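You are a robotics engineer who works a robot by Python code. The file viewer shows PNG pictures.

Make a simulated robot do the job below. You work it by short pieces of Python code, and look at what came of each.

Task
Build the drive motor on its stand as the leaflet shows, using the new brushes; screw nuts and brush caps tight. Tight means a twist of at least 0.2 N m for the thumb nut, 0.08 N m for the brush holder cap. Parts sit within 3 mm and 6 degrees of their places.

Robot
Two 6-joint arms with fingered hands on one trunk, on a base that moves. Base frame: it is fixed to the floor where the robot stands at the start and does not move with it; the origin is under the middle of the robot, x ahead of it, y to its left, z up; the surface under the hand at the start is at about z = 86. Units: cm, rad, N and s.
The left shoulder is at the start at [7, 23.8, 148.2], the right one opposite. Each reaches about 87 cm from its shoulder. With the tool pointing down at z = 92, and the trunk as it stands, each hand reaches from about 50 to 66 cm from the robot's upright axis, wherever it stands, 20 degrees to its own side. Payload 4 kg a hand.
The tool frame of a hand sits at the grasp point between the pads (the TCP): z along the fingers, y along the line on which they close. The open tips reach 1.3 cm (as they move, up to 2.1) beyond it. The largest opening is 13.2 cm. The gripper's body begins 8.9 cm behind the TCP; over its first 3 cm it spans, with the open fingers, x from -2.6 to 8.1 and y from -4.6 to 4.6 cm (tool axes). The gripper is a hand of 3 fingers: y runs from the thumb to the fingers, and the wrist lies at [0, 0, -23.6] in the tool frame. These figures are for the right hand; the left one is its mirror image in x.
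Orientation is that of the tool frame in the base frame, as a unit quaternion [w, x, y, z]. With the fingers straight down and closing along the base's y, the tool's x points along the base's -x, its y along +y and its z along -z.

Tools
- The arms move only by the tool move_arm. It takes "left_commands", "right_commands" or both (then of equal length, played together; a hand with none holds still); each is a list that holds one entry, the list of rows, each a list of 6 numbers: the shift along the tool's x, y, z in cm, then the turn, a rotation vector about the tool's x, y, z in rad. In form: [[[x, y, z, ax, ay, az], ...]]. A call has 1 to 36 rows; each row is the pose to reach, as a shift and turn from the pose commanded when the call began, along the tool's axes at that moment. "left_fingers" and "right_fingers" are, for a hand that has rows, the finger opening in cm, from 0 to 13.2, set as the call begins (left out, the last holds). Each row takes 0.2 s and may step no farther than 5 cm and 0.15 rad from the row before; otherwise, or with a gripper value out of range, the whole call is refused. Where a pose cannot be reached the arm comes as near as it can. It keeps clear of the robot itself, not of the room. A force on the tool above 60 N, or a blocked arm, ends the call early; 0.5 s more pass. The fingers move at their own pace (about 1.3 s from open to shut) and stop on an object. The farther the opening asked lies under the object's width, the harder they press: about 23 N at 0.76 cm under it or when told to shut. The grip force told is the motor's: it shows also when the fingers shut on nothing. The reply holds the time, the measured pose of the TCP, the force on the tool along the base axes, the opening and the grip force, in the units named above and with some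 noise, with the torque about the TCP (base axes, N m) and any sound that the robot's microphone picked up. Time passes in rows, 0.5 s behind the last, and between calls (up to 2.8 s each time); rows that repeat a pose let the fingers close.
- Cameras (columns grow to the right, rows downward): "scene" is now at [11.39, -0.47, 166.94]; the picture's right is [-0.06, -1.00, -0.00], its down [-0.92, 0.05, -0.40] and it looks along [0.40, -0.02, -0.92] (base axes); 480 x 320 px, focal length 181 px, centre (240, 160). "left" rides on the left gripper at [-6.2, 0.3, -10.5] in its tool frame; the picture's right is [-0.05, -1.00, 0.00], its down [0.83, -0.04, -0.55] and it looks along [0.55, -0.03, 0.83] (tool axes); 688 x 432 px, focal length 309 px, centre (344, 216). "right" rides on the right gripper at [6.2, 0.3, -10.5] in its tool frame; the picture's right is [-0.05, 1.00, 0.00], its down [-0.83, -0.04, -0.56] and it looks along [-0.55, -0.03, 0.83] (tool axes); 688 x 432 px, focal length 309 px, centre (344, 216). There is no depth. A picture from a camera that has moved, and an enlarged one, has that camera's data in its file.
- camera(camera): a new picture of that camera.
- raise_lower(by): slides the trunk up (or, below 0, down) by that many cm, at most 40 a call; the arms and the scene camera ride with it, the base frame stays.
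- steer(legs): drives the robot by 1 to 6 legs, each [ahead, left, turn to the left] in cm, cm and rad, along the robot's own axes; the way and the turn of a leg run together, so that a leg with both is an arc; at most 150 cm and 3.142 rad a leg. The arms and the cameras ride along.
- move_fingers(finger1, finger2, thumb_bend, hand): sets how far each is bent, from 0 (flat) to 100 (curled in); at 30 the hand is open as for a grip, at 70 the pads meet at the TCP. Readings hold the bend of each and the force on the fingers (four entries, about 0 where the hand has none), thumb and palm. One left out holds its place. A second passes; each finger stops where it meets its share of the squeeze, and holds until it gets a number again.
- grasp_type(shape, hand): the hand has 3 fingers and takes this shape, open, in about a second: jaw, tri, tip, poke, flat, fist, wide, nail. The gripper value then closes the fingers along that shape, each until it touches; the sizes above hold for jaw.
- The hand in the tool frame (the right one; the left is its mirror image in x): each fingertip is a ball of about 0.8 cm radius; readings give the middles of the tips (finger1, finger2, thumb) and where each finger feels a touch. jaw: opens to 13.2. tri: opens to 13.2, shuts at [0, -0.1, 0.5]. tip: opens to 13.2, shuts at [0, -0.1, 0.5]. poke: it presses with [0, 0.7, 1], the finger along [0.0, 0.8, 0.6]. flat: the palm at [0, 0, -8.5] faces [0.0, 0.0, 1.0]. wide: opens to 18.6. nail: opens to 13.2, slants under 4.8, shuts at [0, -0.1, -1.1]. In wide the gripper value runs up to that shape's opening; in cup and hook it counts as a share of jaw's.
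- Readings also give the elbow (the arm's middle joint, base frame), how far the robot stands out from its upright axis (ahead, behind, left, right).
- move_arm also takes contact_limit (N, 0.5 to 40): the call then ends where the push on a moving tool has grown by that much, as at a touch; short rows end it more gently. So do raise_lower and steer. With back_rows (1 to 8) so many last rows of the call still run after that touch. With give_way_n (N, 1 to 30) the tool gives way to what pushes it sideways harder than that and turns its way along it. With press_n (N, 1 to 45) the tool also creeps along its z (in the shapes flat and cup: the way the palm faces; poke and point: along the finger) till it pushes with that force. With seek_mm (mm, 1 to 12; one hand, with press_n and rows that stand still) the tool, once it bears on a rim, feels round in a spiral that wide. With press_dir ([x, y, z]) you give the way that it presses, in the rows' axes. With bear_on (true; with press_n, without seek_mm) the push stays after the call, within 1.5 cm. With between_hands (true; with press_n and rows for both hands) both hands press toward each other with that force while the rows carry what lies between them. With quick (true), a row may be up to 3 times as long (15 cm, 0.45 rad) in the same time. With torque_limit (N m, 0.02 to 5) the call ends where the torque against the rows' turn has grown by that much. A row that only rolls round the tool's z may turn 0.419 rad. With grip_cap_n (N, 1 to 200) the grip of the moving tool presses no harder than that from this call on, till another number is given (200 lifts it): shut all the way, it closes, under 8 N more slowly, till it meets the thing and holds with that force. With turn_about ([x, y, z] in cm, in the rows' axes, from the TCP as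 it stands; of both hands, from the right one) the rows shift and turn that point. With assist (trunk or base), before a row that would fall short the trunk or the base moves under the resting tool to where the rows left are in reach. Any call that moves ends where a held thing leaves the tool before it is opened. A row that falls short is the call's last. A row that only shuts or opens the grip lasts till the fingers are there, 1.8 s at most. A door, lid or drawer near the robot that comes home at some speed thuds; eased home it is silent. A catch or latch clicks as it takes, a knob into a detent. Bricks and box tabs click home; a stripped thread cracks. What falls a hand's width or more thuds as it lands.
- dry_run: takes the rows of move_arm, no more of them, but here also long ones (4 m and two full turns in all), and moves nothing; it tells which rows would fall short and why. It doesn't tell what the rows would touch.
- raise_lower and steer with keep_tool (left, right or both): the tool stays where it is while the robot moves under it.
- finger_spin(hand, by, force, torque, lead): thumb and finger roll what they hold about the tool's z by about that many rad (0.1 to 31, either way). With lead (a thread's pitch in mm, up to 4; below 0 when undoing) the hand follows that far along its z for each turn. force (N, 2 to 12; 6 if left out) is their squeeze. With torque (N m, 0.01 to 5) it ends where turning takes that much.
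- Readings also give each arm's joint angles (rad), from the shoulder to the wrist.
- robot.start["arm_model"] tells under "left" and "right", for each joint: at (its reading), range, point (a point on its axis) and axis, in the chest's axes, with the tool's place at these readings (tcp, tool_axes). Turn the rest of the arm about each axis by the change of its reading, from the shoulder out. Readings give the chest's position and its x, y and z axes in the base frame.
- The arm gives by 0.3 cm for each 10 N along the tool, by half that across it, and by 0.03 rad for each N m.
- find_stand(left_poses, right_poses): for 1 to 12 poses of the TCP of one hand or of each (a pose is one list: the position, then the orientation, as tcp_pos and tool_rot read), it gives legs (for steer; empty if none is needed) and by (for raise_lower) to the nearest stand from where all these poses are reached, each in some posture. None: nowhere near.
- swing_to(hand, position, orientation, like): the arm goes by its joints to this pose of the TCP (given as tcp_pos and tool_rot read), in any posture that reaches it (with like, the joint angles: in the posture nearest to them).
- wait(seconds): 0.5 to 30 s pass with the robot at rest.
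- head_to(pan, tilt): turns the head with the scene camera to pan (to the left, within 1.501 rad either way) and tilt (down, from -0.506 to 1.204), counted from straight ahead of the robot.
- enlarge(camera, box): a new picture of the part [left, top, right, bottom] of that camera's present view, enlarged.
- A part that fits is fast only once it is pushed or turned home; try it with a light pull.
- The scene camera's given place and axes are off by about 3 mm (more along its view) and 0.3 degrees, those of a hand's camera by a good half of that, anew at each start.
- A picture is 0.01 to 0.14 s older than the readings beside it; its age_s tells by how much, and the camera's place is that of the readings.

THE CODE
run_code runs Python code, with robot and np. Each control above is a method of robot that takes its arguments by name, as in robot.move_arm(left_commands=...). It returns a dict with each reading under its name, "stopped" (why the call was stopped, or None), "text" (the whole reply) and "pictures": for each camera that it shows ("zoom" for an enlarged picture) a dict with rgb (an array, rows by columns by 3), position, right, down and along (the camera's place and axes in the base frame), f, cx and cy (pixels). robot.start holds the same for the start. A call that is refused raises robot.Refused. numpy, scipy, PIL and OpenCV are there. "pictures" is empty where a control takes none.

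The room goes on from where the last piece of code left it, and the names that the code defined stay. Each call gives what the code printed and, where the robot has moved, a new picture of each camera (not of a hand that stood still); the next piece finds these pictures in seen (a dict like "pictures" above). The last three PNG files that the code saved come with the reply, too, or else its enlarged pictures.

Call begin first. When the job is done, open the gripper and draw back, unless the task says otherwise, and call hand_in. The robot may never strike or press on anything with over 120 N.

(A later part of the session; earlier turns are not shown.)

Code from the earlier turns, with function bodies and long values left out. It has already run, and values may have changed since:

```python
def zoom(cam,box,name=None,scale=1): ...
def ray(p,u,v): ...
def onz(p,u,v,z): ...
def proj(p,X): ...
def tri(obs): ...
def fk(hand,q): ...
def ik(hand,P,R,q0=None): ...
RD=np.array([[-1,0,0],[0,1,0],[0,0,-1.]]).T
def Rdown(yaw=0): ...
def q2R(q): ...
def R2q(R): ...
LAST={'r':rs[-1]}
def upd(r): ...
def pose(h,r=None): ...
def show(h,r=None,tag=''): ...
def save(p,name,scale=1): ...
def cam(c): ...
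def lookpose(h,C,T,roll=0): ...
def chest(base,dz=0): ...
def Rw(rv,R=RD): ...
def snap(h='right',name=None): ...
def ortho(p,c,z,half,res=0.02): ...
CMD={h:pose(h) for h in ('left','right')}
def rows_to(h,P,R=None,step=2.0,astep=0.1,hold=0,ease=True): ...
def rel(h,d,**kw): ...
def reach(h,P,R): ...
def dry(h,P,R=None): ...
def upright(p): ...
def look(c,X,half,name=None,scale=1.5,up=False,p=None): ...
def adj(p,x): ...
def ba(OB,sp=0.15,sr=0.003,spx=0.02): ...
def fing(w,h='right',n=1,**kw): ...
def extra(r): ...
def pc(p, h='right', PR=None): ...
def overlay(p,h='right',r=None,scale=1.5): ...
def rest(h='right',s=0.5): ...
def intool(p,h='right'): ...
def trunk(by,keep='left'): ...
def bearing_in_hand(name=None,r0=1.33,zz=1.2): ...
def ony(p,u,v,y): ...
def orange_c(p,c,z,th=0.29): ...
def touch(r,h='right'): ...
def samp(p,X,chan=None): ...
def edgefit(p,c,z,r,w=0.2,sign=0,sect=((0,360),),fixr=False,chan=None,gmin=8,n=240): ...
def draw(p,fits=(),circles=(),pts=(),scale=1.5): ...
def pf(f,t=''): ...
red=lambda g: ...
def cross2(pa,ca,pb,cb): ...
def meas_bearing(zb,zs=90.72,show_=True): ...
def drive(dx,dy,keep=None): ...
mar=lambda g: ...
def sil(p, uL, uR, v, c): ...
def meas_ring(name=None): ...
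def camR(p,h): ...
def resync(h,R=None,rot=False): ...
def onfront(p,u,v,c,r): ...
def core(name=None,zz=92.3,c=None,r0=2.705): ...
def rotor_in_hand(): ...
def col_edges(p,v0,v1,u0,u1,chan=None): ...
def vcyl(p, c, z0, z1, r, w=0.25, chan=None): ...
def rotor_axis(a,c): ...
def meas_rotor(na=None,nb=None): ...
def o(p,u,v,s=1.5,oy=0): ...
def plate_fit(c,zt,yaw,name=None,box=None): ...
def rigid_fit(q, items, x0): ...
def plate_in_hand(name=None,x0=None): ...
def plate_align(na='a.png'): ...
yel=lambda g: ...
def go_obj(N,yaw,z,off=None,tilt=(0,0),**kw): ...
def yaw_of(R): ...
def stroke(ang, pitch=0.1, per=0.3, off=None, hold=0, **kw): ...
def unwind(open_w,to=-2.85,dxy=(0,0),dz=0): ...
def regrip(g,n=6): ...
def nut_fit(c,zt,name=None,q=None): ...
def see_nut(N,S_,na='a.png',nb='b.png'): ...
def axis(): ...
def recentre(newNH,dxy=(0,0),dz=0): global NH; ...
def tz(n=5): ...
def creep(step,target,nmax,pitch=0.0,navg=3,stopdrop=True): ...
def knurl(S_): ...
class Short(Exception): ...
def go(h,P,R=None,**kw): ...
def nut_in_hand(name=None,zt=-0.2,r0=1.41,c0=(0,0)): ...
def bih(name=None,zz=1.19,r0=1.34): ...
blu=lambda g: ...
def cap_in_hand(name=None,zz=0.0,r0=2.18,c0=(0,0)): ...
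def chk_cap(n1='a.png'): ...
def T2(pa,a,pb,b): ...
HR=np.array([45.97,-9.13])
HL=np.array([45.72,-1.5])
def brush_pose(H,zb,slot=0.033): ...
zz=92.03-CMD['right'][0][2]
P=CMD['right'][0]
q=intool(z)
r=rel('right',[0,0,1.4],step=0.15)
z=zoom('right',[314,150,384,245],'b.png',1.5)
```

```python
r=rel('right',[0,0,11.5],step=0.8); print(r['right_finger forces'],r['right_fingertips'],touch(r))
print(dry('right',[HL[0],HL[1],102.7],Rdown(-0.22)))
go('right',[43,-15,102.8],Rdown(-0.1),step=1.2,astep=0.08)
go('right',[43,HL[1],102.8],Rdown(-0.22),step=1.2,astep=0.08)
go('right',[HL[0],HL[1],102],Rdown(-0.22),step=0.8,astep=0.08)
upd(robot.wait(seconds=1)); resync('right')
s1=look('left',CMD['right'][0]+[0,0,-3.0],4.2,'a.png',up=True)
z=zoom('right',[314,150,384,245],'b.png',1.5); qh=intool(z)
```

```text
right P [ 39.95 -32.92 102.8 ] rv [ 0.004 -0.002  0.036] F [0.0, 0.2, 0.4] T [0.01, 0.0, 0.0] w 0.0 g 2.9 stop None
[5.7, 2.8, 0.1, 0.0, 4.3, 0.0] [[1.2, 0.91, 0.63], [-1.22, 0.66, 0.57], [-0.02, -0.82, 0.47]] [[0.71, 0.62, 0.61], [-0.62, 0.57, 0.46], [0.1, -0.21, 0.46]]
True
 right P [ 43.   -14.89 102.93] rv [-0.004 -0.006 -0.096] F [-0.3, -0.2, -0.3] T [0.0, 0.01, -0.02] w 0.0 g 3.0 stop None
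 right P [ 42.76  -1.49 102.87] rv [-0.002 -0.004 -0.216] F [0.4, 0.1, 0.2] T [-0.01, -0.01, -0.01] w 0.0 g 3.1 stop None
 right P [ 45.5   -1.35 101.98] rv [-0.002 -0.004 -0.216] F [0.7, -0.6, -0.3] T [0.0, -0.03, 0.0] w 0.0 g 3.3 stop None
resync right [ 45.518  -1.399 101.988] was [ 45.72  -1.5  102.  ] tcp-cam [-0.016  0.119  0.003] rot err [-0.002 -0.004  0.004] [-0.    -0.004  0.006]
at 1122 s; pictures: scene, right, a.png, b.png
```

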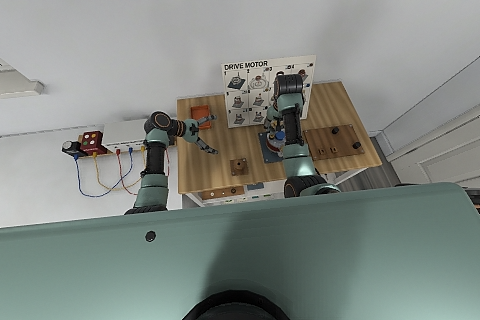

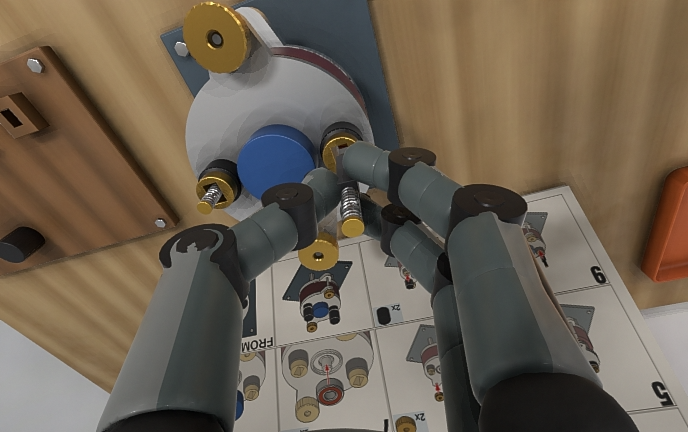

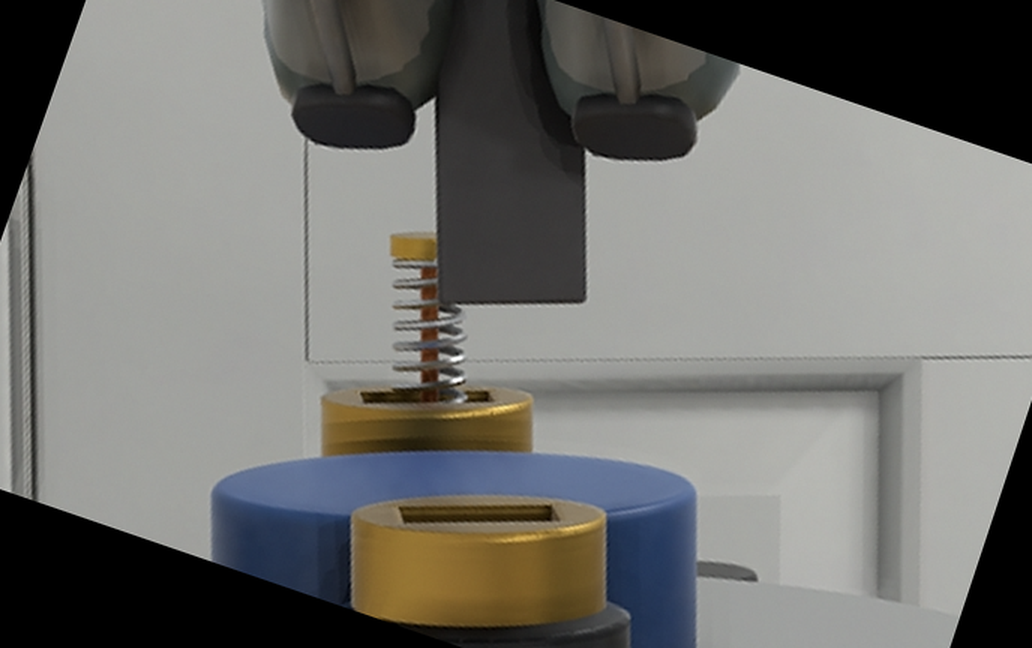

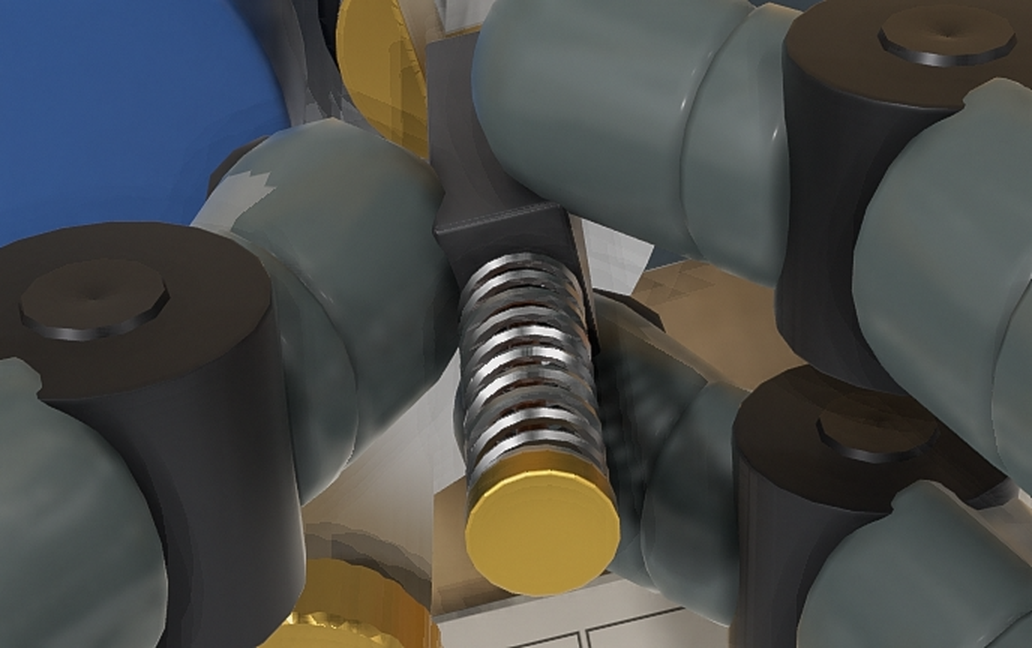

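```python
zt=-0.25
A1,A2=[onz(qh,u/1.5,v/1.5,zt) for u,v in [(435,231),(563,204)]]
yw=np.arctan2(*(A2-A1)[1::-1])-np.pi/2; ex=np.array([np.cos(yw),np.sin(yw),0]); ey=np.array([-ex[1],ex[0],0])
top=(A1+A2)/2+0.6*ex; print(A1,A2,np.linalg.norm(A2-A1),'yaw',yw,'top',top)
B1,B2=[onz(qh,u/1.5,v/1.5,zt-2.6) for u,v in [(428,44),(477,32)]]; bot=B1+0.6*ex+0.39*ey; print('bot',bot,np.arctan2(*(B2-B1)[1::-1])-np.pi/2)
disc=onz(qh,543/1.5,533/1.5,zt+2.37); print('disc',disc)
print('slopes',(top-bot)/2.6,(disc-top)/2.37,'along ey',((top-bot)/2.6)@ey,((disc-top)/2.37)@ey,'ex',((disc-bot)/4.97)@ex)
z=zoom('right',[190,110,390,230]); q=pc(z)
fl=edgefit(q,HL,97.2,1.065,0.3,-1,chan=yel,sect=((190,320),),fixr=True); pf(fl,'holder L')
fr=edgefit(q,HR,97.2,1.065,0.3,-1,chan=yel,sect=((20,250),),fixr=True); pf(fr,'holder R')
save(draw(q,[fl,fr]),'a.png')
B=CMD['right'][1]@RD.T; print('bot world',CMD['right'][0]+B@bot)
```

```text
[-0.512 -0.275 -0.25 ] [-0.649  0.477 -0.25 ] 0.7642864598142779 yaw 0.18021469107304533 top [ 0.01   0.208 -0.25 ]
bot [-0.064  0.124 -2.85 ] 0.20230843647464414
disc [-0.026  0.281  2.12 ]
slopes [0.028 0.032 1.   ] [-0.015  0.031  1.   ] along ey 0.02666576594434306 0.03306759117670521 ex 0.013147959424926442
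holder L (array([45.709, -1.578]), 1.065, 97.2, 87, 87, 0.01)
holder R (array([45.922, -9.212]), 1.065, 97.2, 122, 124, 0.009)
bot world [45.483 -1.264 99.138]
at 1122 s; pictures: a.png
```

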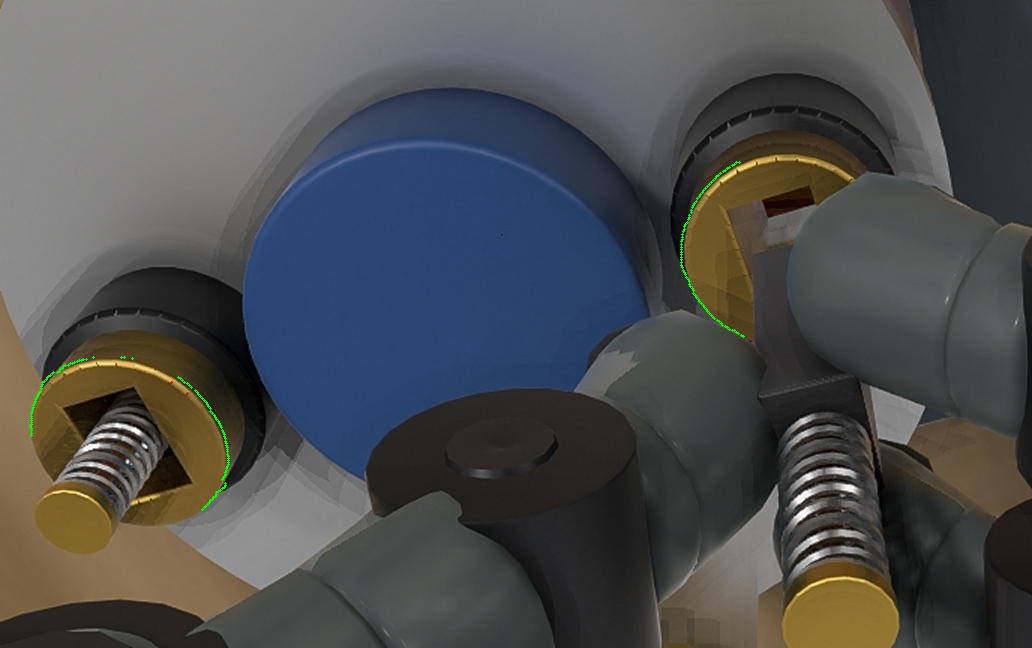

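```python
BH=dict(bot=np.array([-0.064,0.124,-2.85]),ax=np.array([0.002,0.031,1.0]),yaw=0.19)
HLc=np.array([45.74,-1.58])
P,R=brush_pose(HLc,98.5,slot=0.035); go('right',P,R,step=0.3,astep=0.03,contact_limit=2)
P,R=brush_pose(HLc,97.8,slot=0.035); go('right',P,R,step=0.15,astep=0.03,contact_limit=2)
upd(robot.wait(seconds=0.5)); print(pose('right')[0],CMD['right'][0])
s1=look('left',[45.7,-1.5,97.8],3.0,'a.png',up=True)
z=zoom('right',[314,150,384,245],'b.png',1.5); qh=intool(z)
z=zoom('right',[319,138,369,178],'c.png',1.5); q3=pc(z)
```

```text
right P [ 45.9   -1.89 101.22] rv [ 0.026 -0.008 -0.158] F [-0.3, -0.1, -0.3] T [-0.01, 0.02, 0.0] w 0.0 g 3.2 stop None
 right P [ 45.85  -1.96 100.7 ] rv [ 0.028 -0.008 -0.158] F [-0.5, 0.4, 0.5] T [0.02, 0.03, 0.0] w 0.0 g 3.4 stop None
[ 45.85  -1.96 100.72] [ 45.779  -1.793 100.645]
at 1126 s; pictures: scene, right, a.png, b.png, c.png
```

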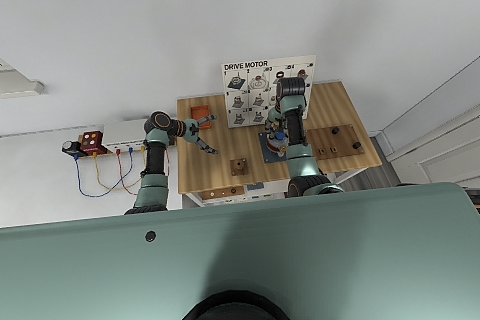

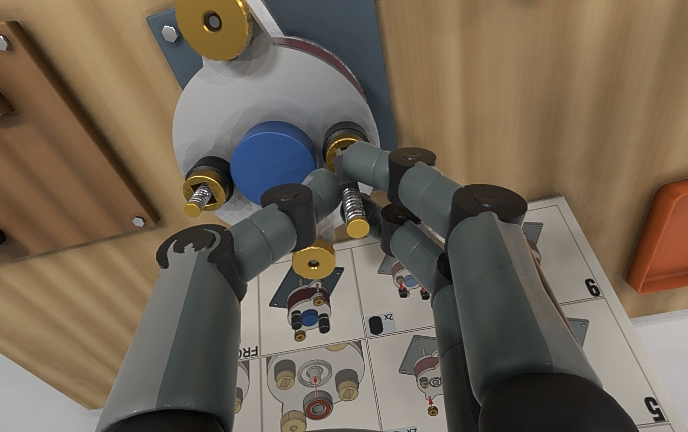

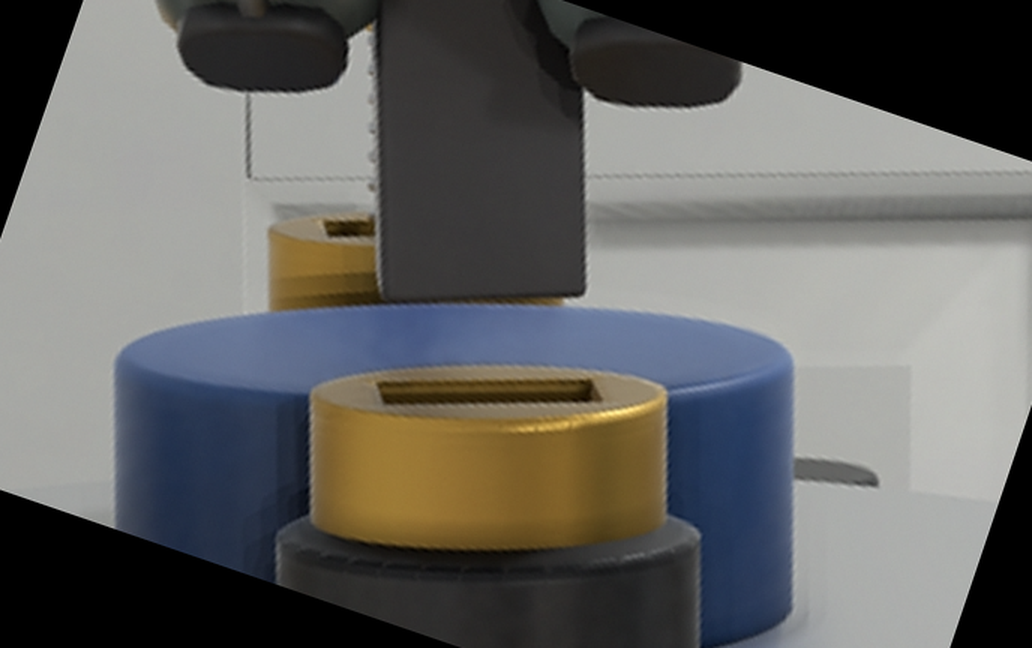

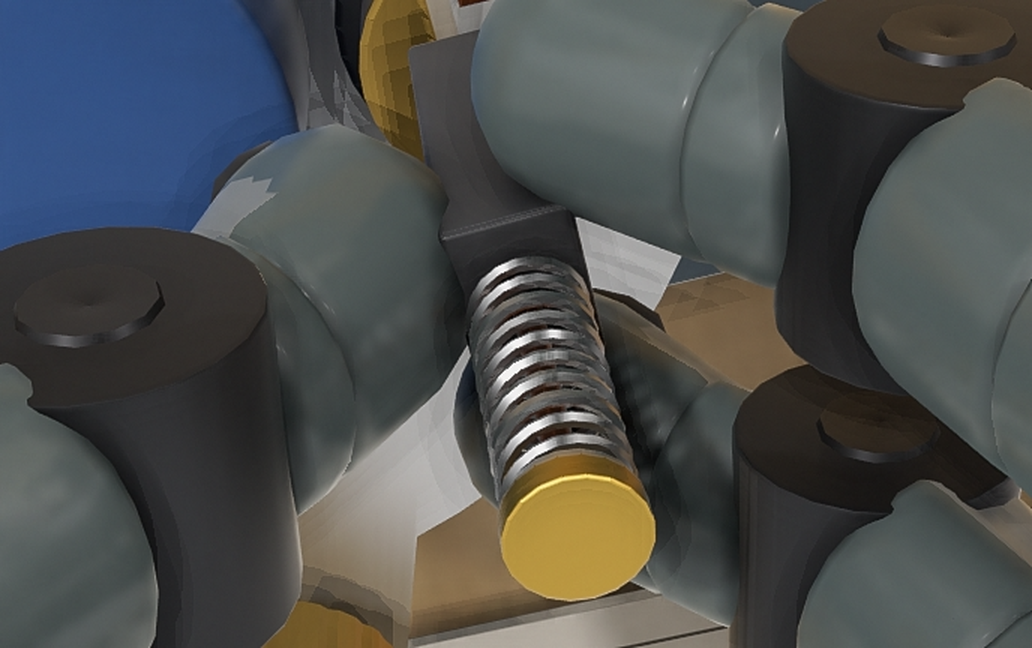

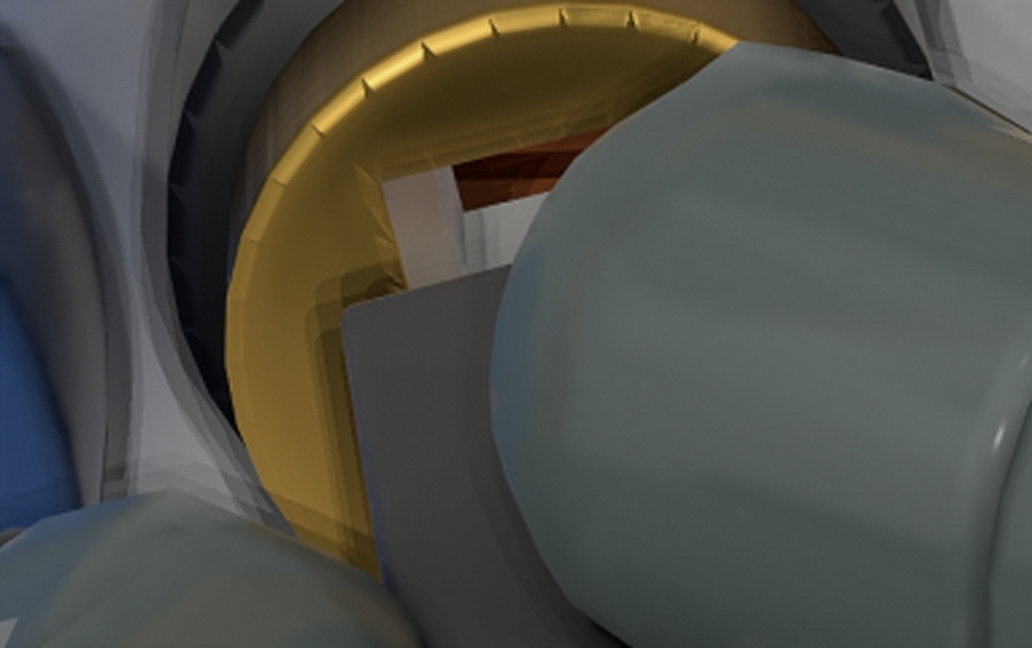

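```python
def bpose(qh,a1,a2,b1,b2,d,zt=-0.25):
    A1,A2=[onz(qh,u/1.5,v/1.5,zt) for u,v in [a1,a2]]
    yw=np.arctan2(*(A2-A1)[1::-1])-np.pi/2
    B1,B2=[onz(qh,u/1.5,v/1.5,zt-2.6) for u,v in [b1,b2]]; yb=np.arctan2(*(B2-B1)[1::-1])-np.pi/2
    y=(2*yw+yb)/3; ex=np.array([np.cos(y),np.sin(y),0]); ey=np.array([-ex[1],ex[0],0])
    top=(A1+A2)/2+0.6*ex; bot=B1+0.6*ex+0.39*ey; disc=onz(qh,d[0]/1.5,d[1]/1.5,zt+2.37)
    print('yaw',yw,yb,'top',top,'bot',bot,'disc',disc,'ey slope',((top-bot)/2.6)@ey,((disc-top)/2.37)@ey,'ex',((disc-bot)/4.97)@ex)
    return y,bot,((disc-bot)/4.97)@ey,ex,ey
y_,bot,sl,ex,ey=bpose(qh,(441,237),(568,207),(411,49),(477,31),(578,537))
c1=onz(q3,344/1.5,309/1.5,97.8); c2=onz(q3,512/1.5,264/1.5,97.8); s1_=onz(q3,382/1.5,183/1.5,97.13); s2_=onz(q3,600/1.5,129/1.5,97.13)
print('block corner',c1,np.arctan2(*(c2-c1)[1::-1])-np.pi/2,'slot corner',s1_,np.arctan2(*(s2_-s1_)[1::-1])-np.pi/2)
r=upd(robot.wait(seconds=2)); print(r['right_fingertips'],r['right_finger forces'],r['right_grip_force'])
z=zoom('right',[314,150,384,245],'b.png',1.5); qh=intool(z)
```

```text
yaw 0.20734573459902483 0.22969417803460113 top [ 0.037  0.259 -0.25 ] bot [-0.051  0.023 -2.85 ] disc [0.008 0.456 2.12 ] ey slope 0.08142661025697798 0.08395318637594537 ex 0.030122513089397254
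block corner [45.147 -2.114 97.8  ] 0.05860297300808348 slot corner [45.055 -1.977 97.13 ] 0.036070937476309295
[[1.16, 0.78, 0.57], [-1.21, 0.63, 0.57], [-0.02, -0.88, 0.54]] [5.4, 3.0, 0.0, 0.0, 3.9, 0.1] 3.4
at 1128 s; pictures: scene, b.png
```

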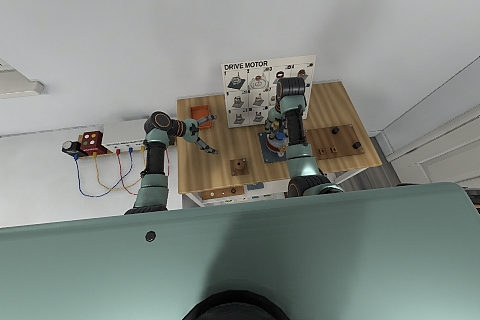

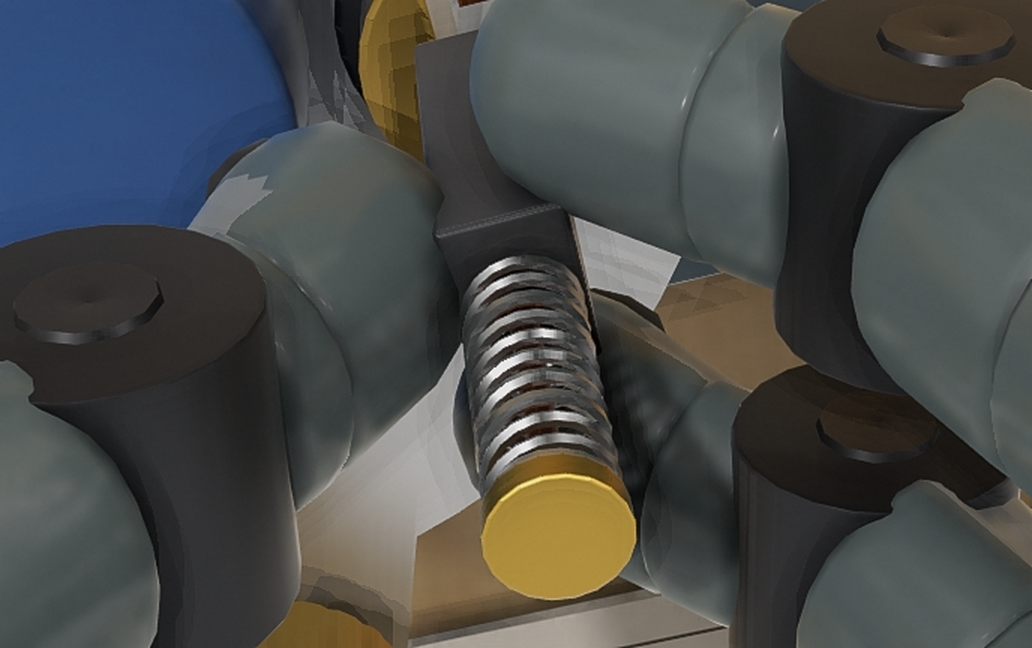

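```python
y_,bot,sl,ex,ey=bpose(qh,(436,235),(564,206),(417,46),(477,31),(559,537))
B=CMD['right'][1]@RD.T
BH=dict(bot=bot,ax=np.array([0,0,1.])+sl*ey+0.008*ex,yaw=0.205)
Wb=CMD['right'][0]+B@bot; print(Wb)
HLc=Wb[:2]+[-0.04,0.135]
P,R=brush_pose(HLc,97.45,slot=0.035); go('right',P,R,step=0.1,astep=0.02,contact_limit=1.5)
upd(robot.wait(seconds=0.5)); print(pose('right')[0],CMD['right'][0])
s1=look('left',[45.7,-1.5,97.8],3.0,'a.png',up=True)
z=zoom('right',[314,150,384,245],'b.png',1.5); qh=intool(z)
z=zoom('right',[319,138,369,178],'c.png',1.5); q3=pc(z)
```

```text
yaw 0.19698851754771107 0.20730440939242079 top [ 0.027  0.225 -0.25 ] bot [-0.064  0.059 -2.85 ] disc [0.003 0.361 2.12 ] ey slope 0.055767351503181364 0.05827394683087782 ex 0.025172672065026047
[45.73  -1.645 97.798]
 right P [ 45.68  -1.8  100.43] rv [ 0.054 -0.006 -0.166] F [0.4, 0.9, -0.1] T [0.0, 0.02, 0.01] w 0.0 g 2.7 stop None
[ 45.67  -1.82 100.4 ] [ 45.739  -1.735 100.292]
at 1130 s; pictures: scene, right, a.png, b.png, c.png
```

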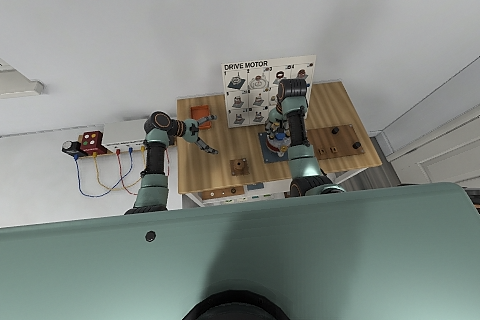

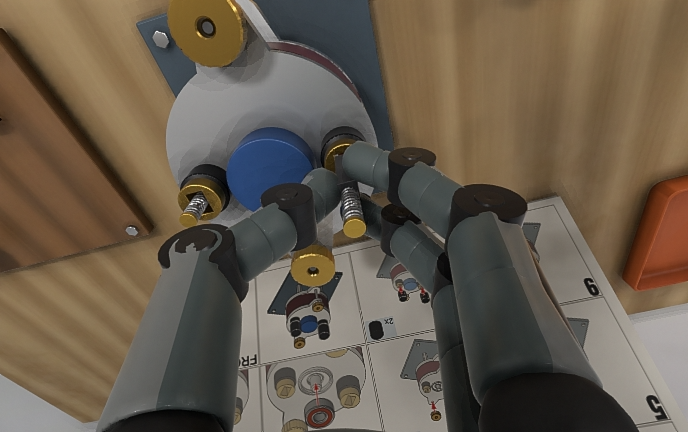

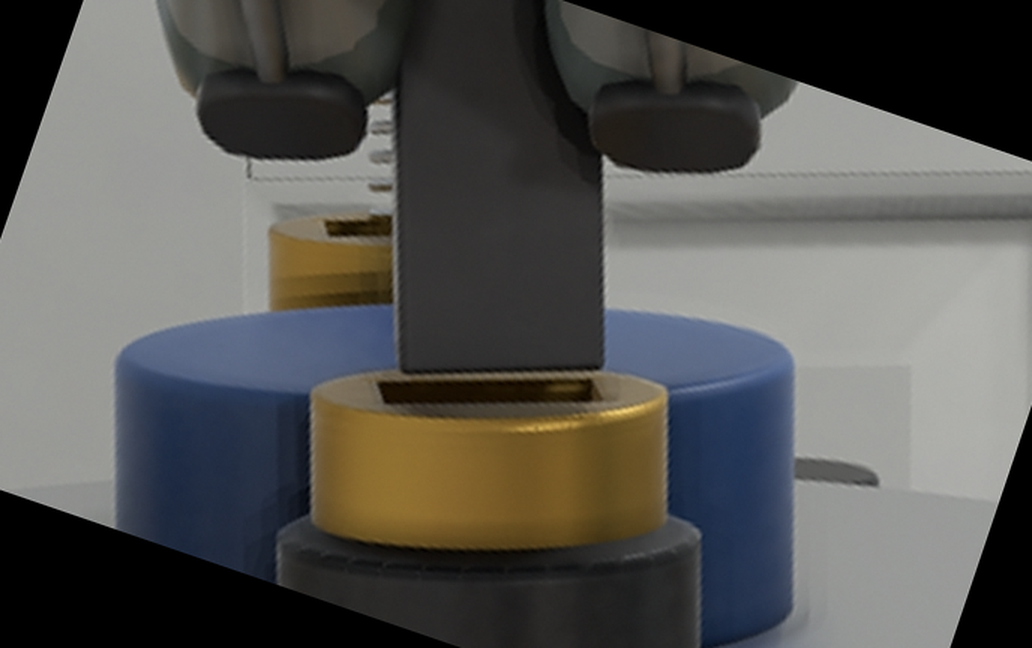

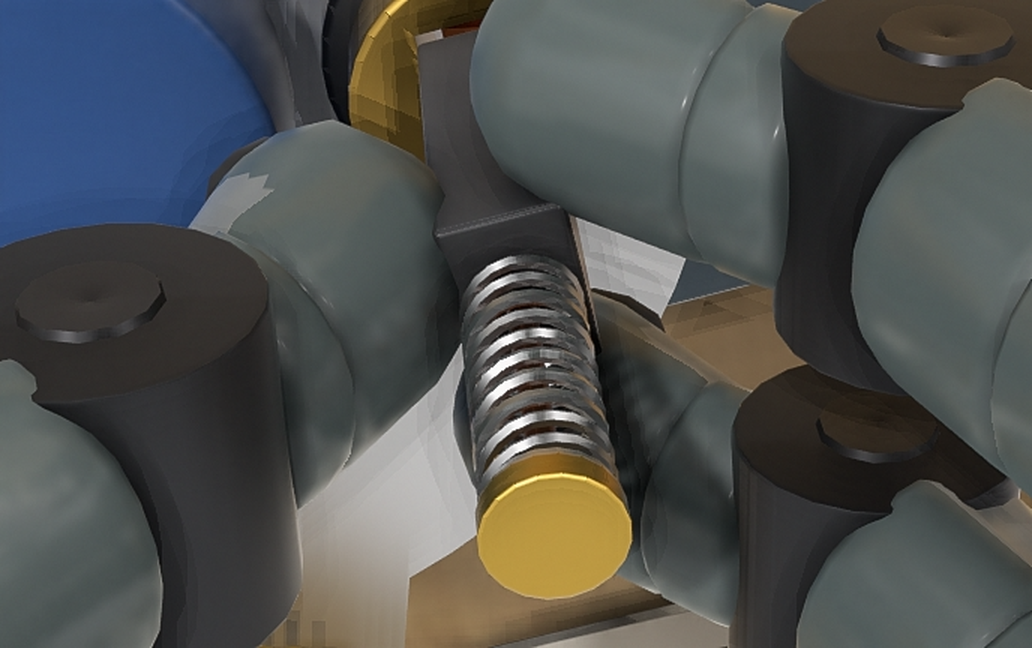

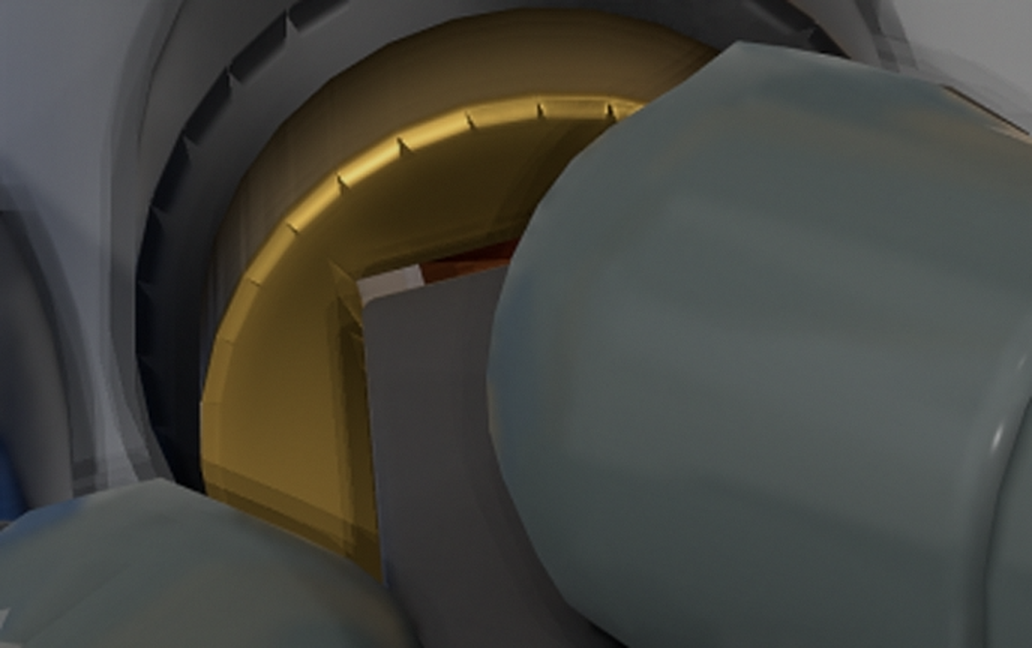

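```python
rel('right',[0.045,0.0,0],step=0.1,quiet=True)
upd(robot.wait(seconds=0.5))
s1=look('left',[45.7,-1.5,97.8],3.0,'c.png',up=True)
r=rel('right',[0.0,0.0,-0.55],step=0.06,contact_limit=1.2)
upd(robot.wait(seconds=0.5)); print(LAST['r']['right_mean force'],CMD['right'][0],LAST['r']['right_finger forces'])
s1=look('left',[45.7,-1.5,97.8],3.0,'a.png',up=True)
z=zoom('right',[314,150,384,245],'b.png',1.5)
```

```text
right P [45.96 -1.84 99.78] rv [ 0.056 -0.004 -0.166] F [-0.2, 0.5, 0.3] T [0.0, 0.0, 0.01] w 0.0 g 3.7 stop None
[-0.38, 0.16, 0.21] [45.784 -1.735 99.742] [5.6, 2.9, 0.0, 0.0, 4.0, 0.0]
at 1134 s; pictures: scene, right, c.png, a.png, b.png
```

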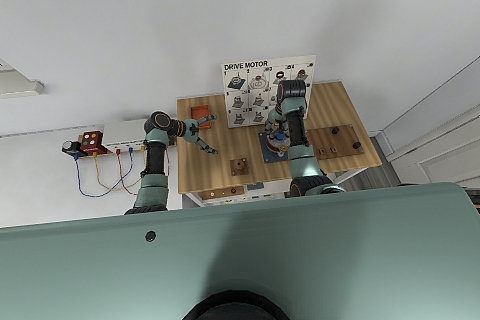

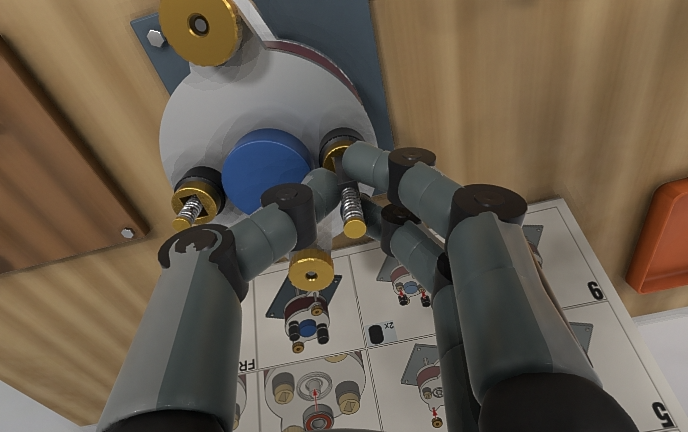

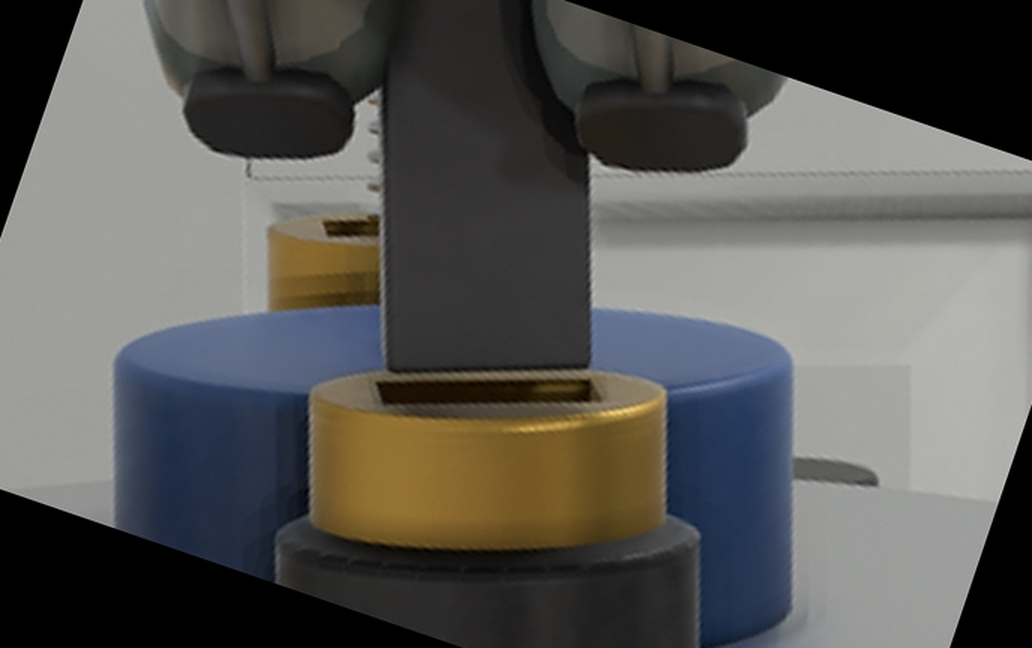

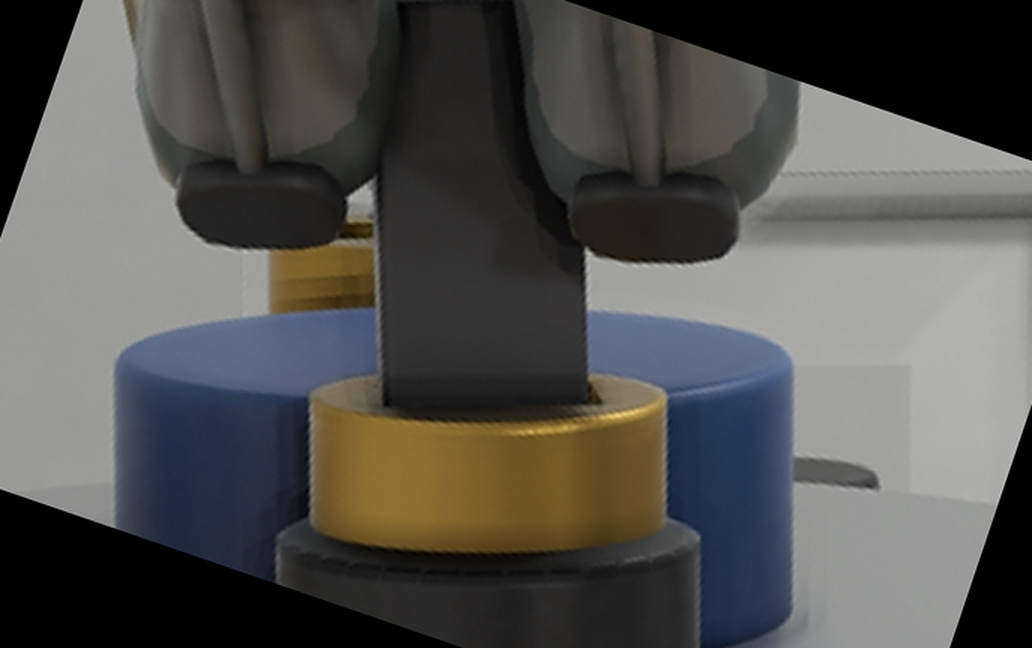

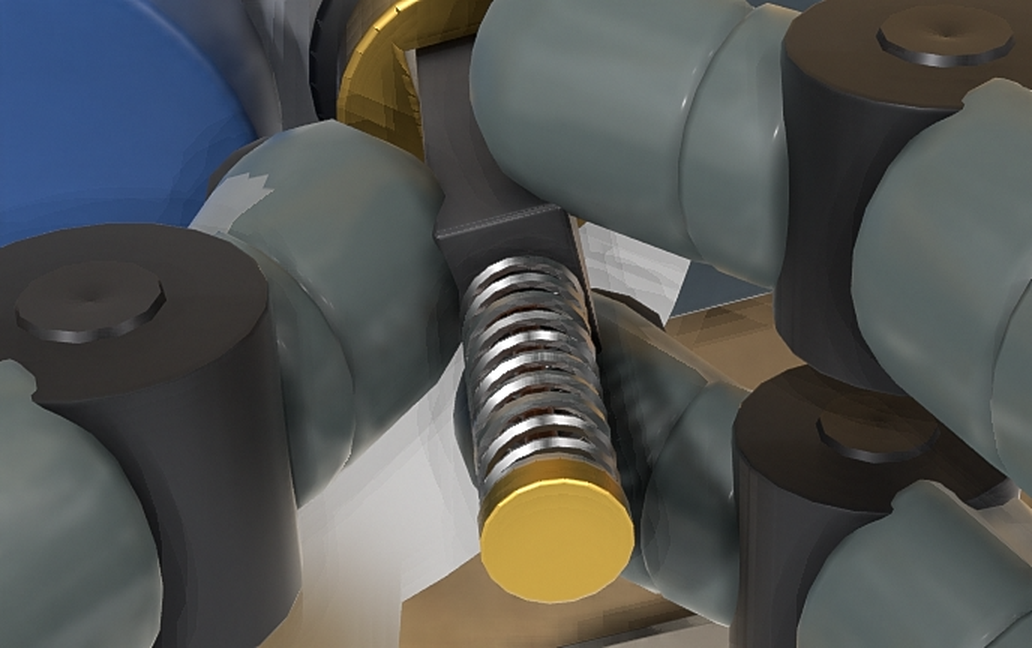

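```python
r=rel('right',[0.0,0.0,-0.7],step=0.08,contact_limit=1.5)
r=fing(1.7,n=5)
upd(robot.wait(seconds=0.5))
z=zoom('right',[304,140,394,245],'c.png',1.5)
fing(2.4,n=2)
rel('right',[0,0,3.2],step=0.5)
s1=look('left',[46,-4,97.7],5,'b.png',up=True)
```

```text
right P [45.93 -1.81 99.07] rv [ 0.056 -0.004 -0.166] F [-0.3, -0.7, 0.1] T [-0.01, 0.02, 0.01] w 0.0 g 3.3 stop None
  w 1.7 -> 1.49 g 0.1 tips [[1.21, 1.75, 0.54], [-1.17, 1.68, 0.67], [0.0, -1.81, 0.51]] ff [0.0, 0.1, 0.1, 0.0, 0.0, 0.0] F [0.13, -0.01, -0.12] None []
  w 2.4 -> 2.16 g 0.1 tips [[1.24, 1.94, 0.57], [-1.2, 1.95, 0.65], [-0.02, -2.2, 0.57]] ff [0.0, 0.1, 0.0, 0.0, 0.0, 0.1] F [0.12, 0.26, 0.12] None []
 right P [ 45.83  -2.   102.15] rv [ 0.056 -0.006 -0.166] F [0.2, 0.3, 0.0] T [0.01, 0.02, 0.0] w 2.16 g 0.1 stop None
at 1143 s; pictures: scene, right, c.png, b.png
```

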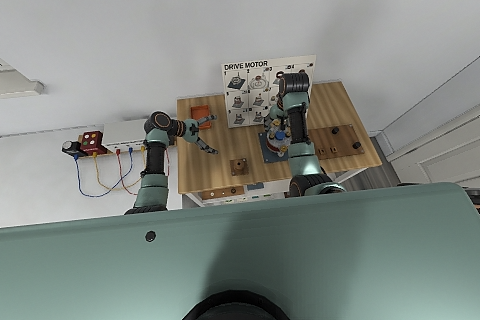

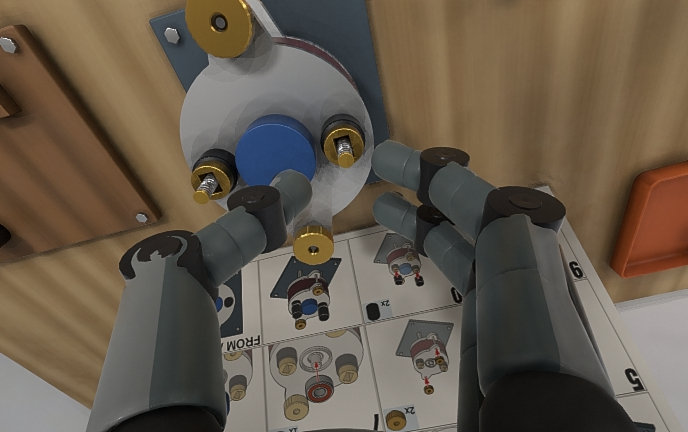

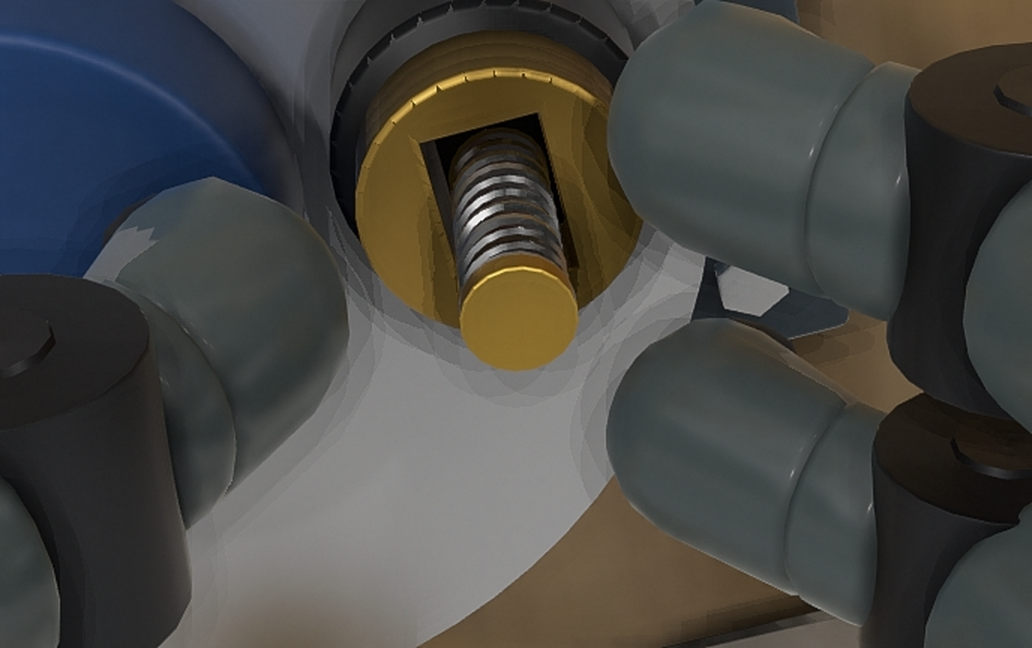

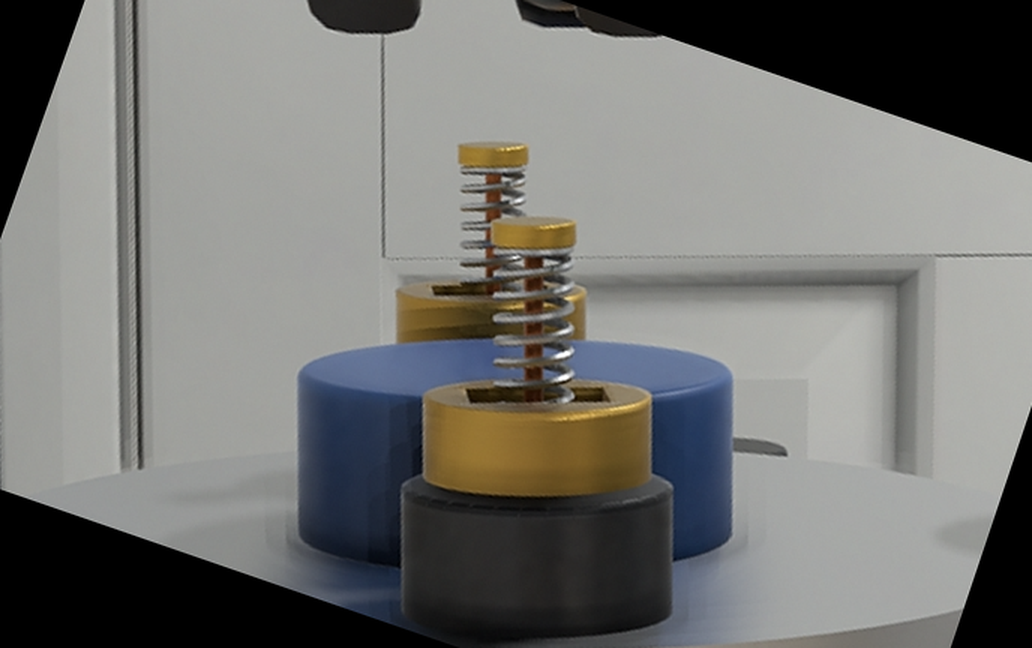

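```python
go('right',[45,-20,102.5],Rdown(0),step=2)
fing(4.2,n=2)
drive(0,-7,keep='left')
print(CMD['right'][0])
trunk(-6,'left')
C1=np.array([50.3,-36.4]); C2=np.array([41.3,-43.9])
print(dry('right',[C1[0],C1[1],94],Rdown(0)),dry('right',[C1[0],C1[1],89],Rdown(0)))
```

```text
right P [ 45.08 -19.96 102.58] rv [ 0.002 -0.004 -0.002] F [0.0, -0.4, -1.1] T [0.0, -0.01, 0.0] w 2.16 g 0.1 stop None
  w 4.2 -> 4.0 g 0.0 tips [[1.23, 2.91, 0.58], [-1.2, 2.85, 0.64], [0.04, -3.01, 0.55]] ff [0.0, 0.1, 0.0, 0.1, 0.1, 0.0] F [-0.04, -0.07, -0.09] None []
base [-5.71, 11.21, -0.004] [-5.27, 11.09, 147.43] []
resync left [ 47.003  23.726 100.025] was [ 47.153  23.7   100.096] tcp-cam [ 0.015  0.089 -0.21 ] rot err [-0.002  0.003  0.002] [0.001 0.004 0.004]
resync right [ 45.119 -26.838 102.613] was [ 45.  -20.  102.5] tcp-cam [ 0.161  0.015 -0.066] rot err [ 0.002 -0.004 -0.002] [ 0.002 -0.002 -0.   ]
[ 45.119 -26.838 102.613]
trunk [-86.0, 8.0] [-5.21, 11.11, 141.51] []
   left exp [ 47.003  23.726 100.025] read [47.04 23.82 99.91]
   right exp [ 45.119 -26.838  96.613] read [ 45.08 -26.9   96.6 ]
True True
at 1154 s; pictures: scene, right
```

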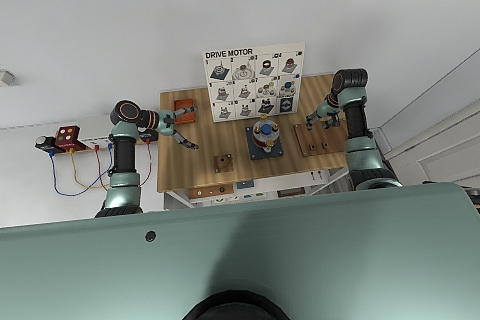

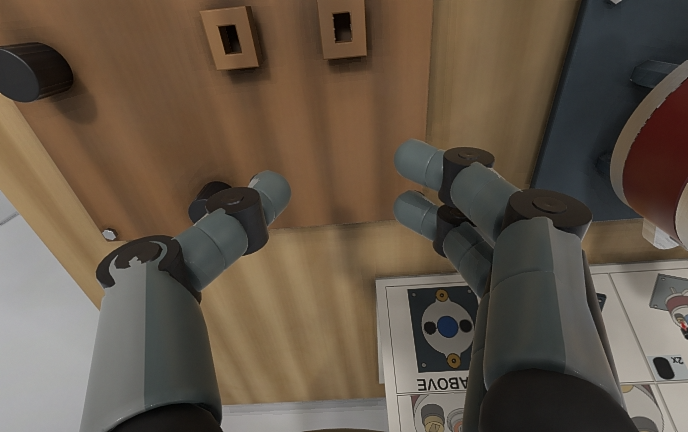

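```python
go('right',[46.5,C1[1],95],Rdown(0),step=1.5)
upd(robot.wait(seconds=0.5)); resync('right')
w1=pc(look('right',[C1[0],C1[1],88.5],4,'a.png'))
go('right',[51.5,C1[1],95],Rdown(0),step=1.5)
upd(robot.wait(seconds=0.5)); print(pose('right')[0],CMD['right'][0])
w2=pc(look('right',[C1[0],C1[1],88.5],4,'b.png'))
```

```text
right P [ 46.45 -36.24  94.9 ] rv [ 0.002 -0.004 -0.002] F [1.3, -0.1, 0.1] T [0.02, 0.0, -0.02] w 4.0 g 0.1 stop None
resync right [ 46.456 -36.301  94.965] was [ 46.5 -36.4  95. ] tcp-cam [-0.053  0.142 -0.089] rot err [ 0.002 -0.004 -0.002] [ 0.001 -0.002 -0.   ]
 right P [ 51.46 -36.57  95.09] rv [ 0.004 -0.004  0.   ] F [0.4, 0.9, -0.2] T [-0.02, 0.0, 0.0] w 4.05 g 0.0 stop None
[ 51.45 -36.58  95.09] [ 51.5 -36.4  95. ]
at 1160 s; pictures: scene, right, a.png, b.png
```

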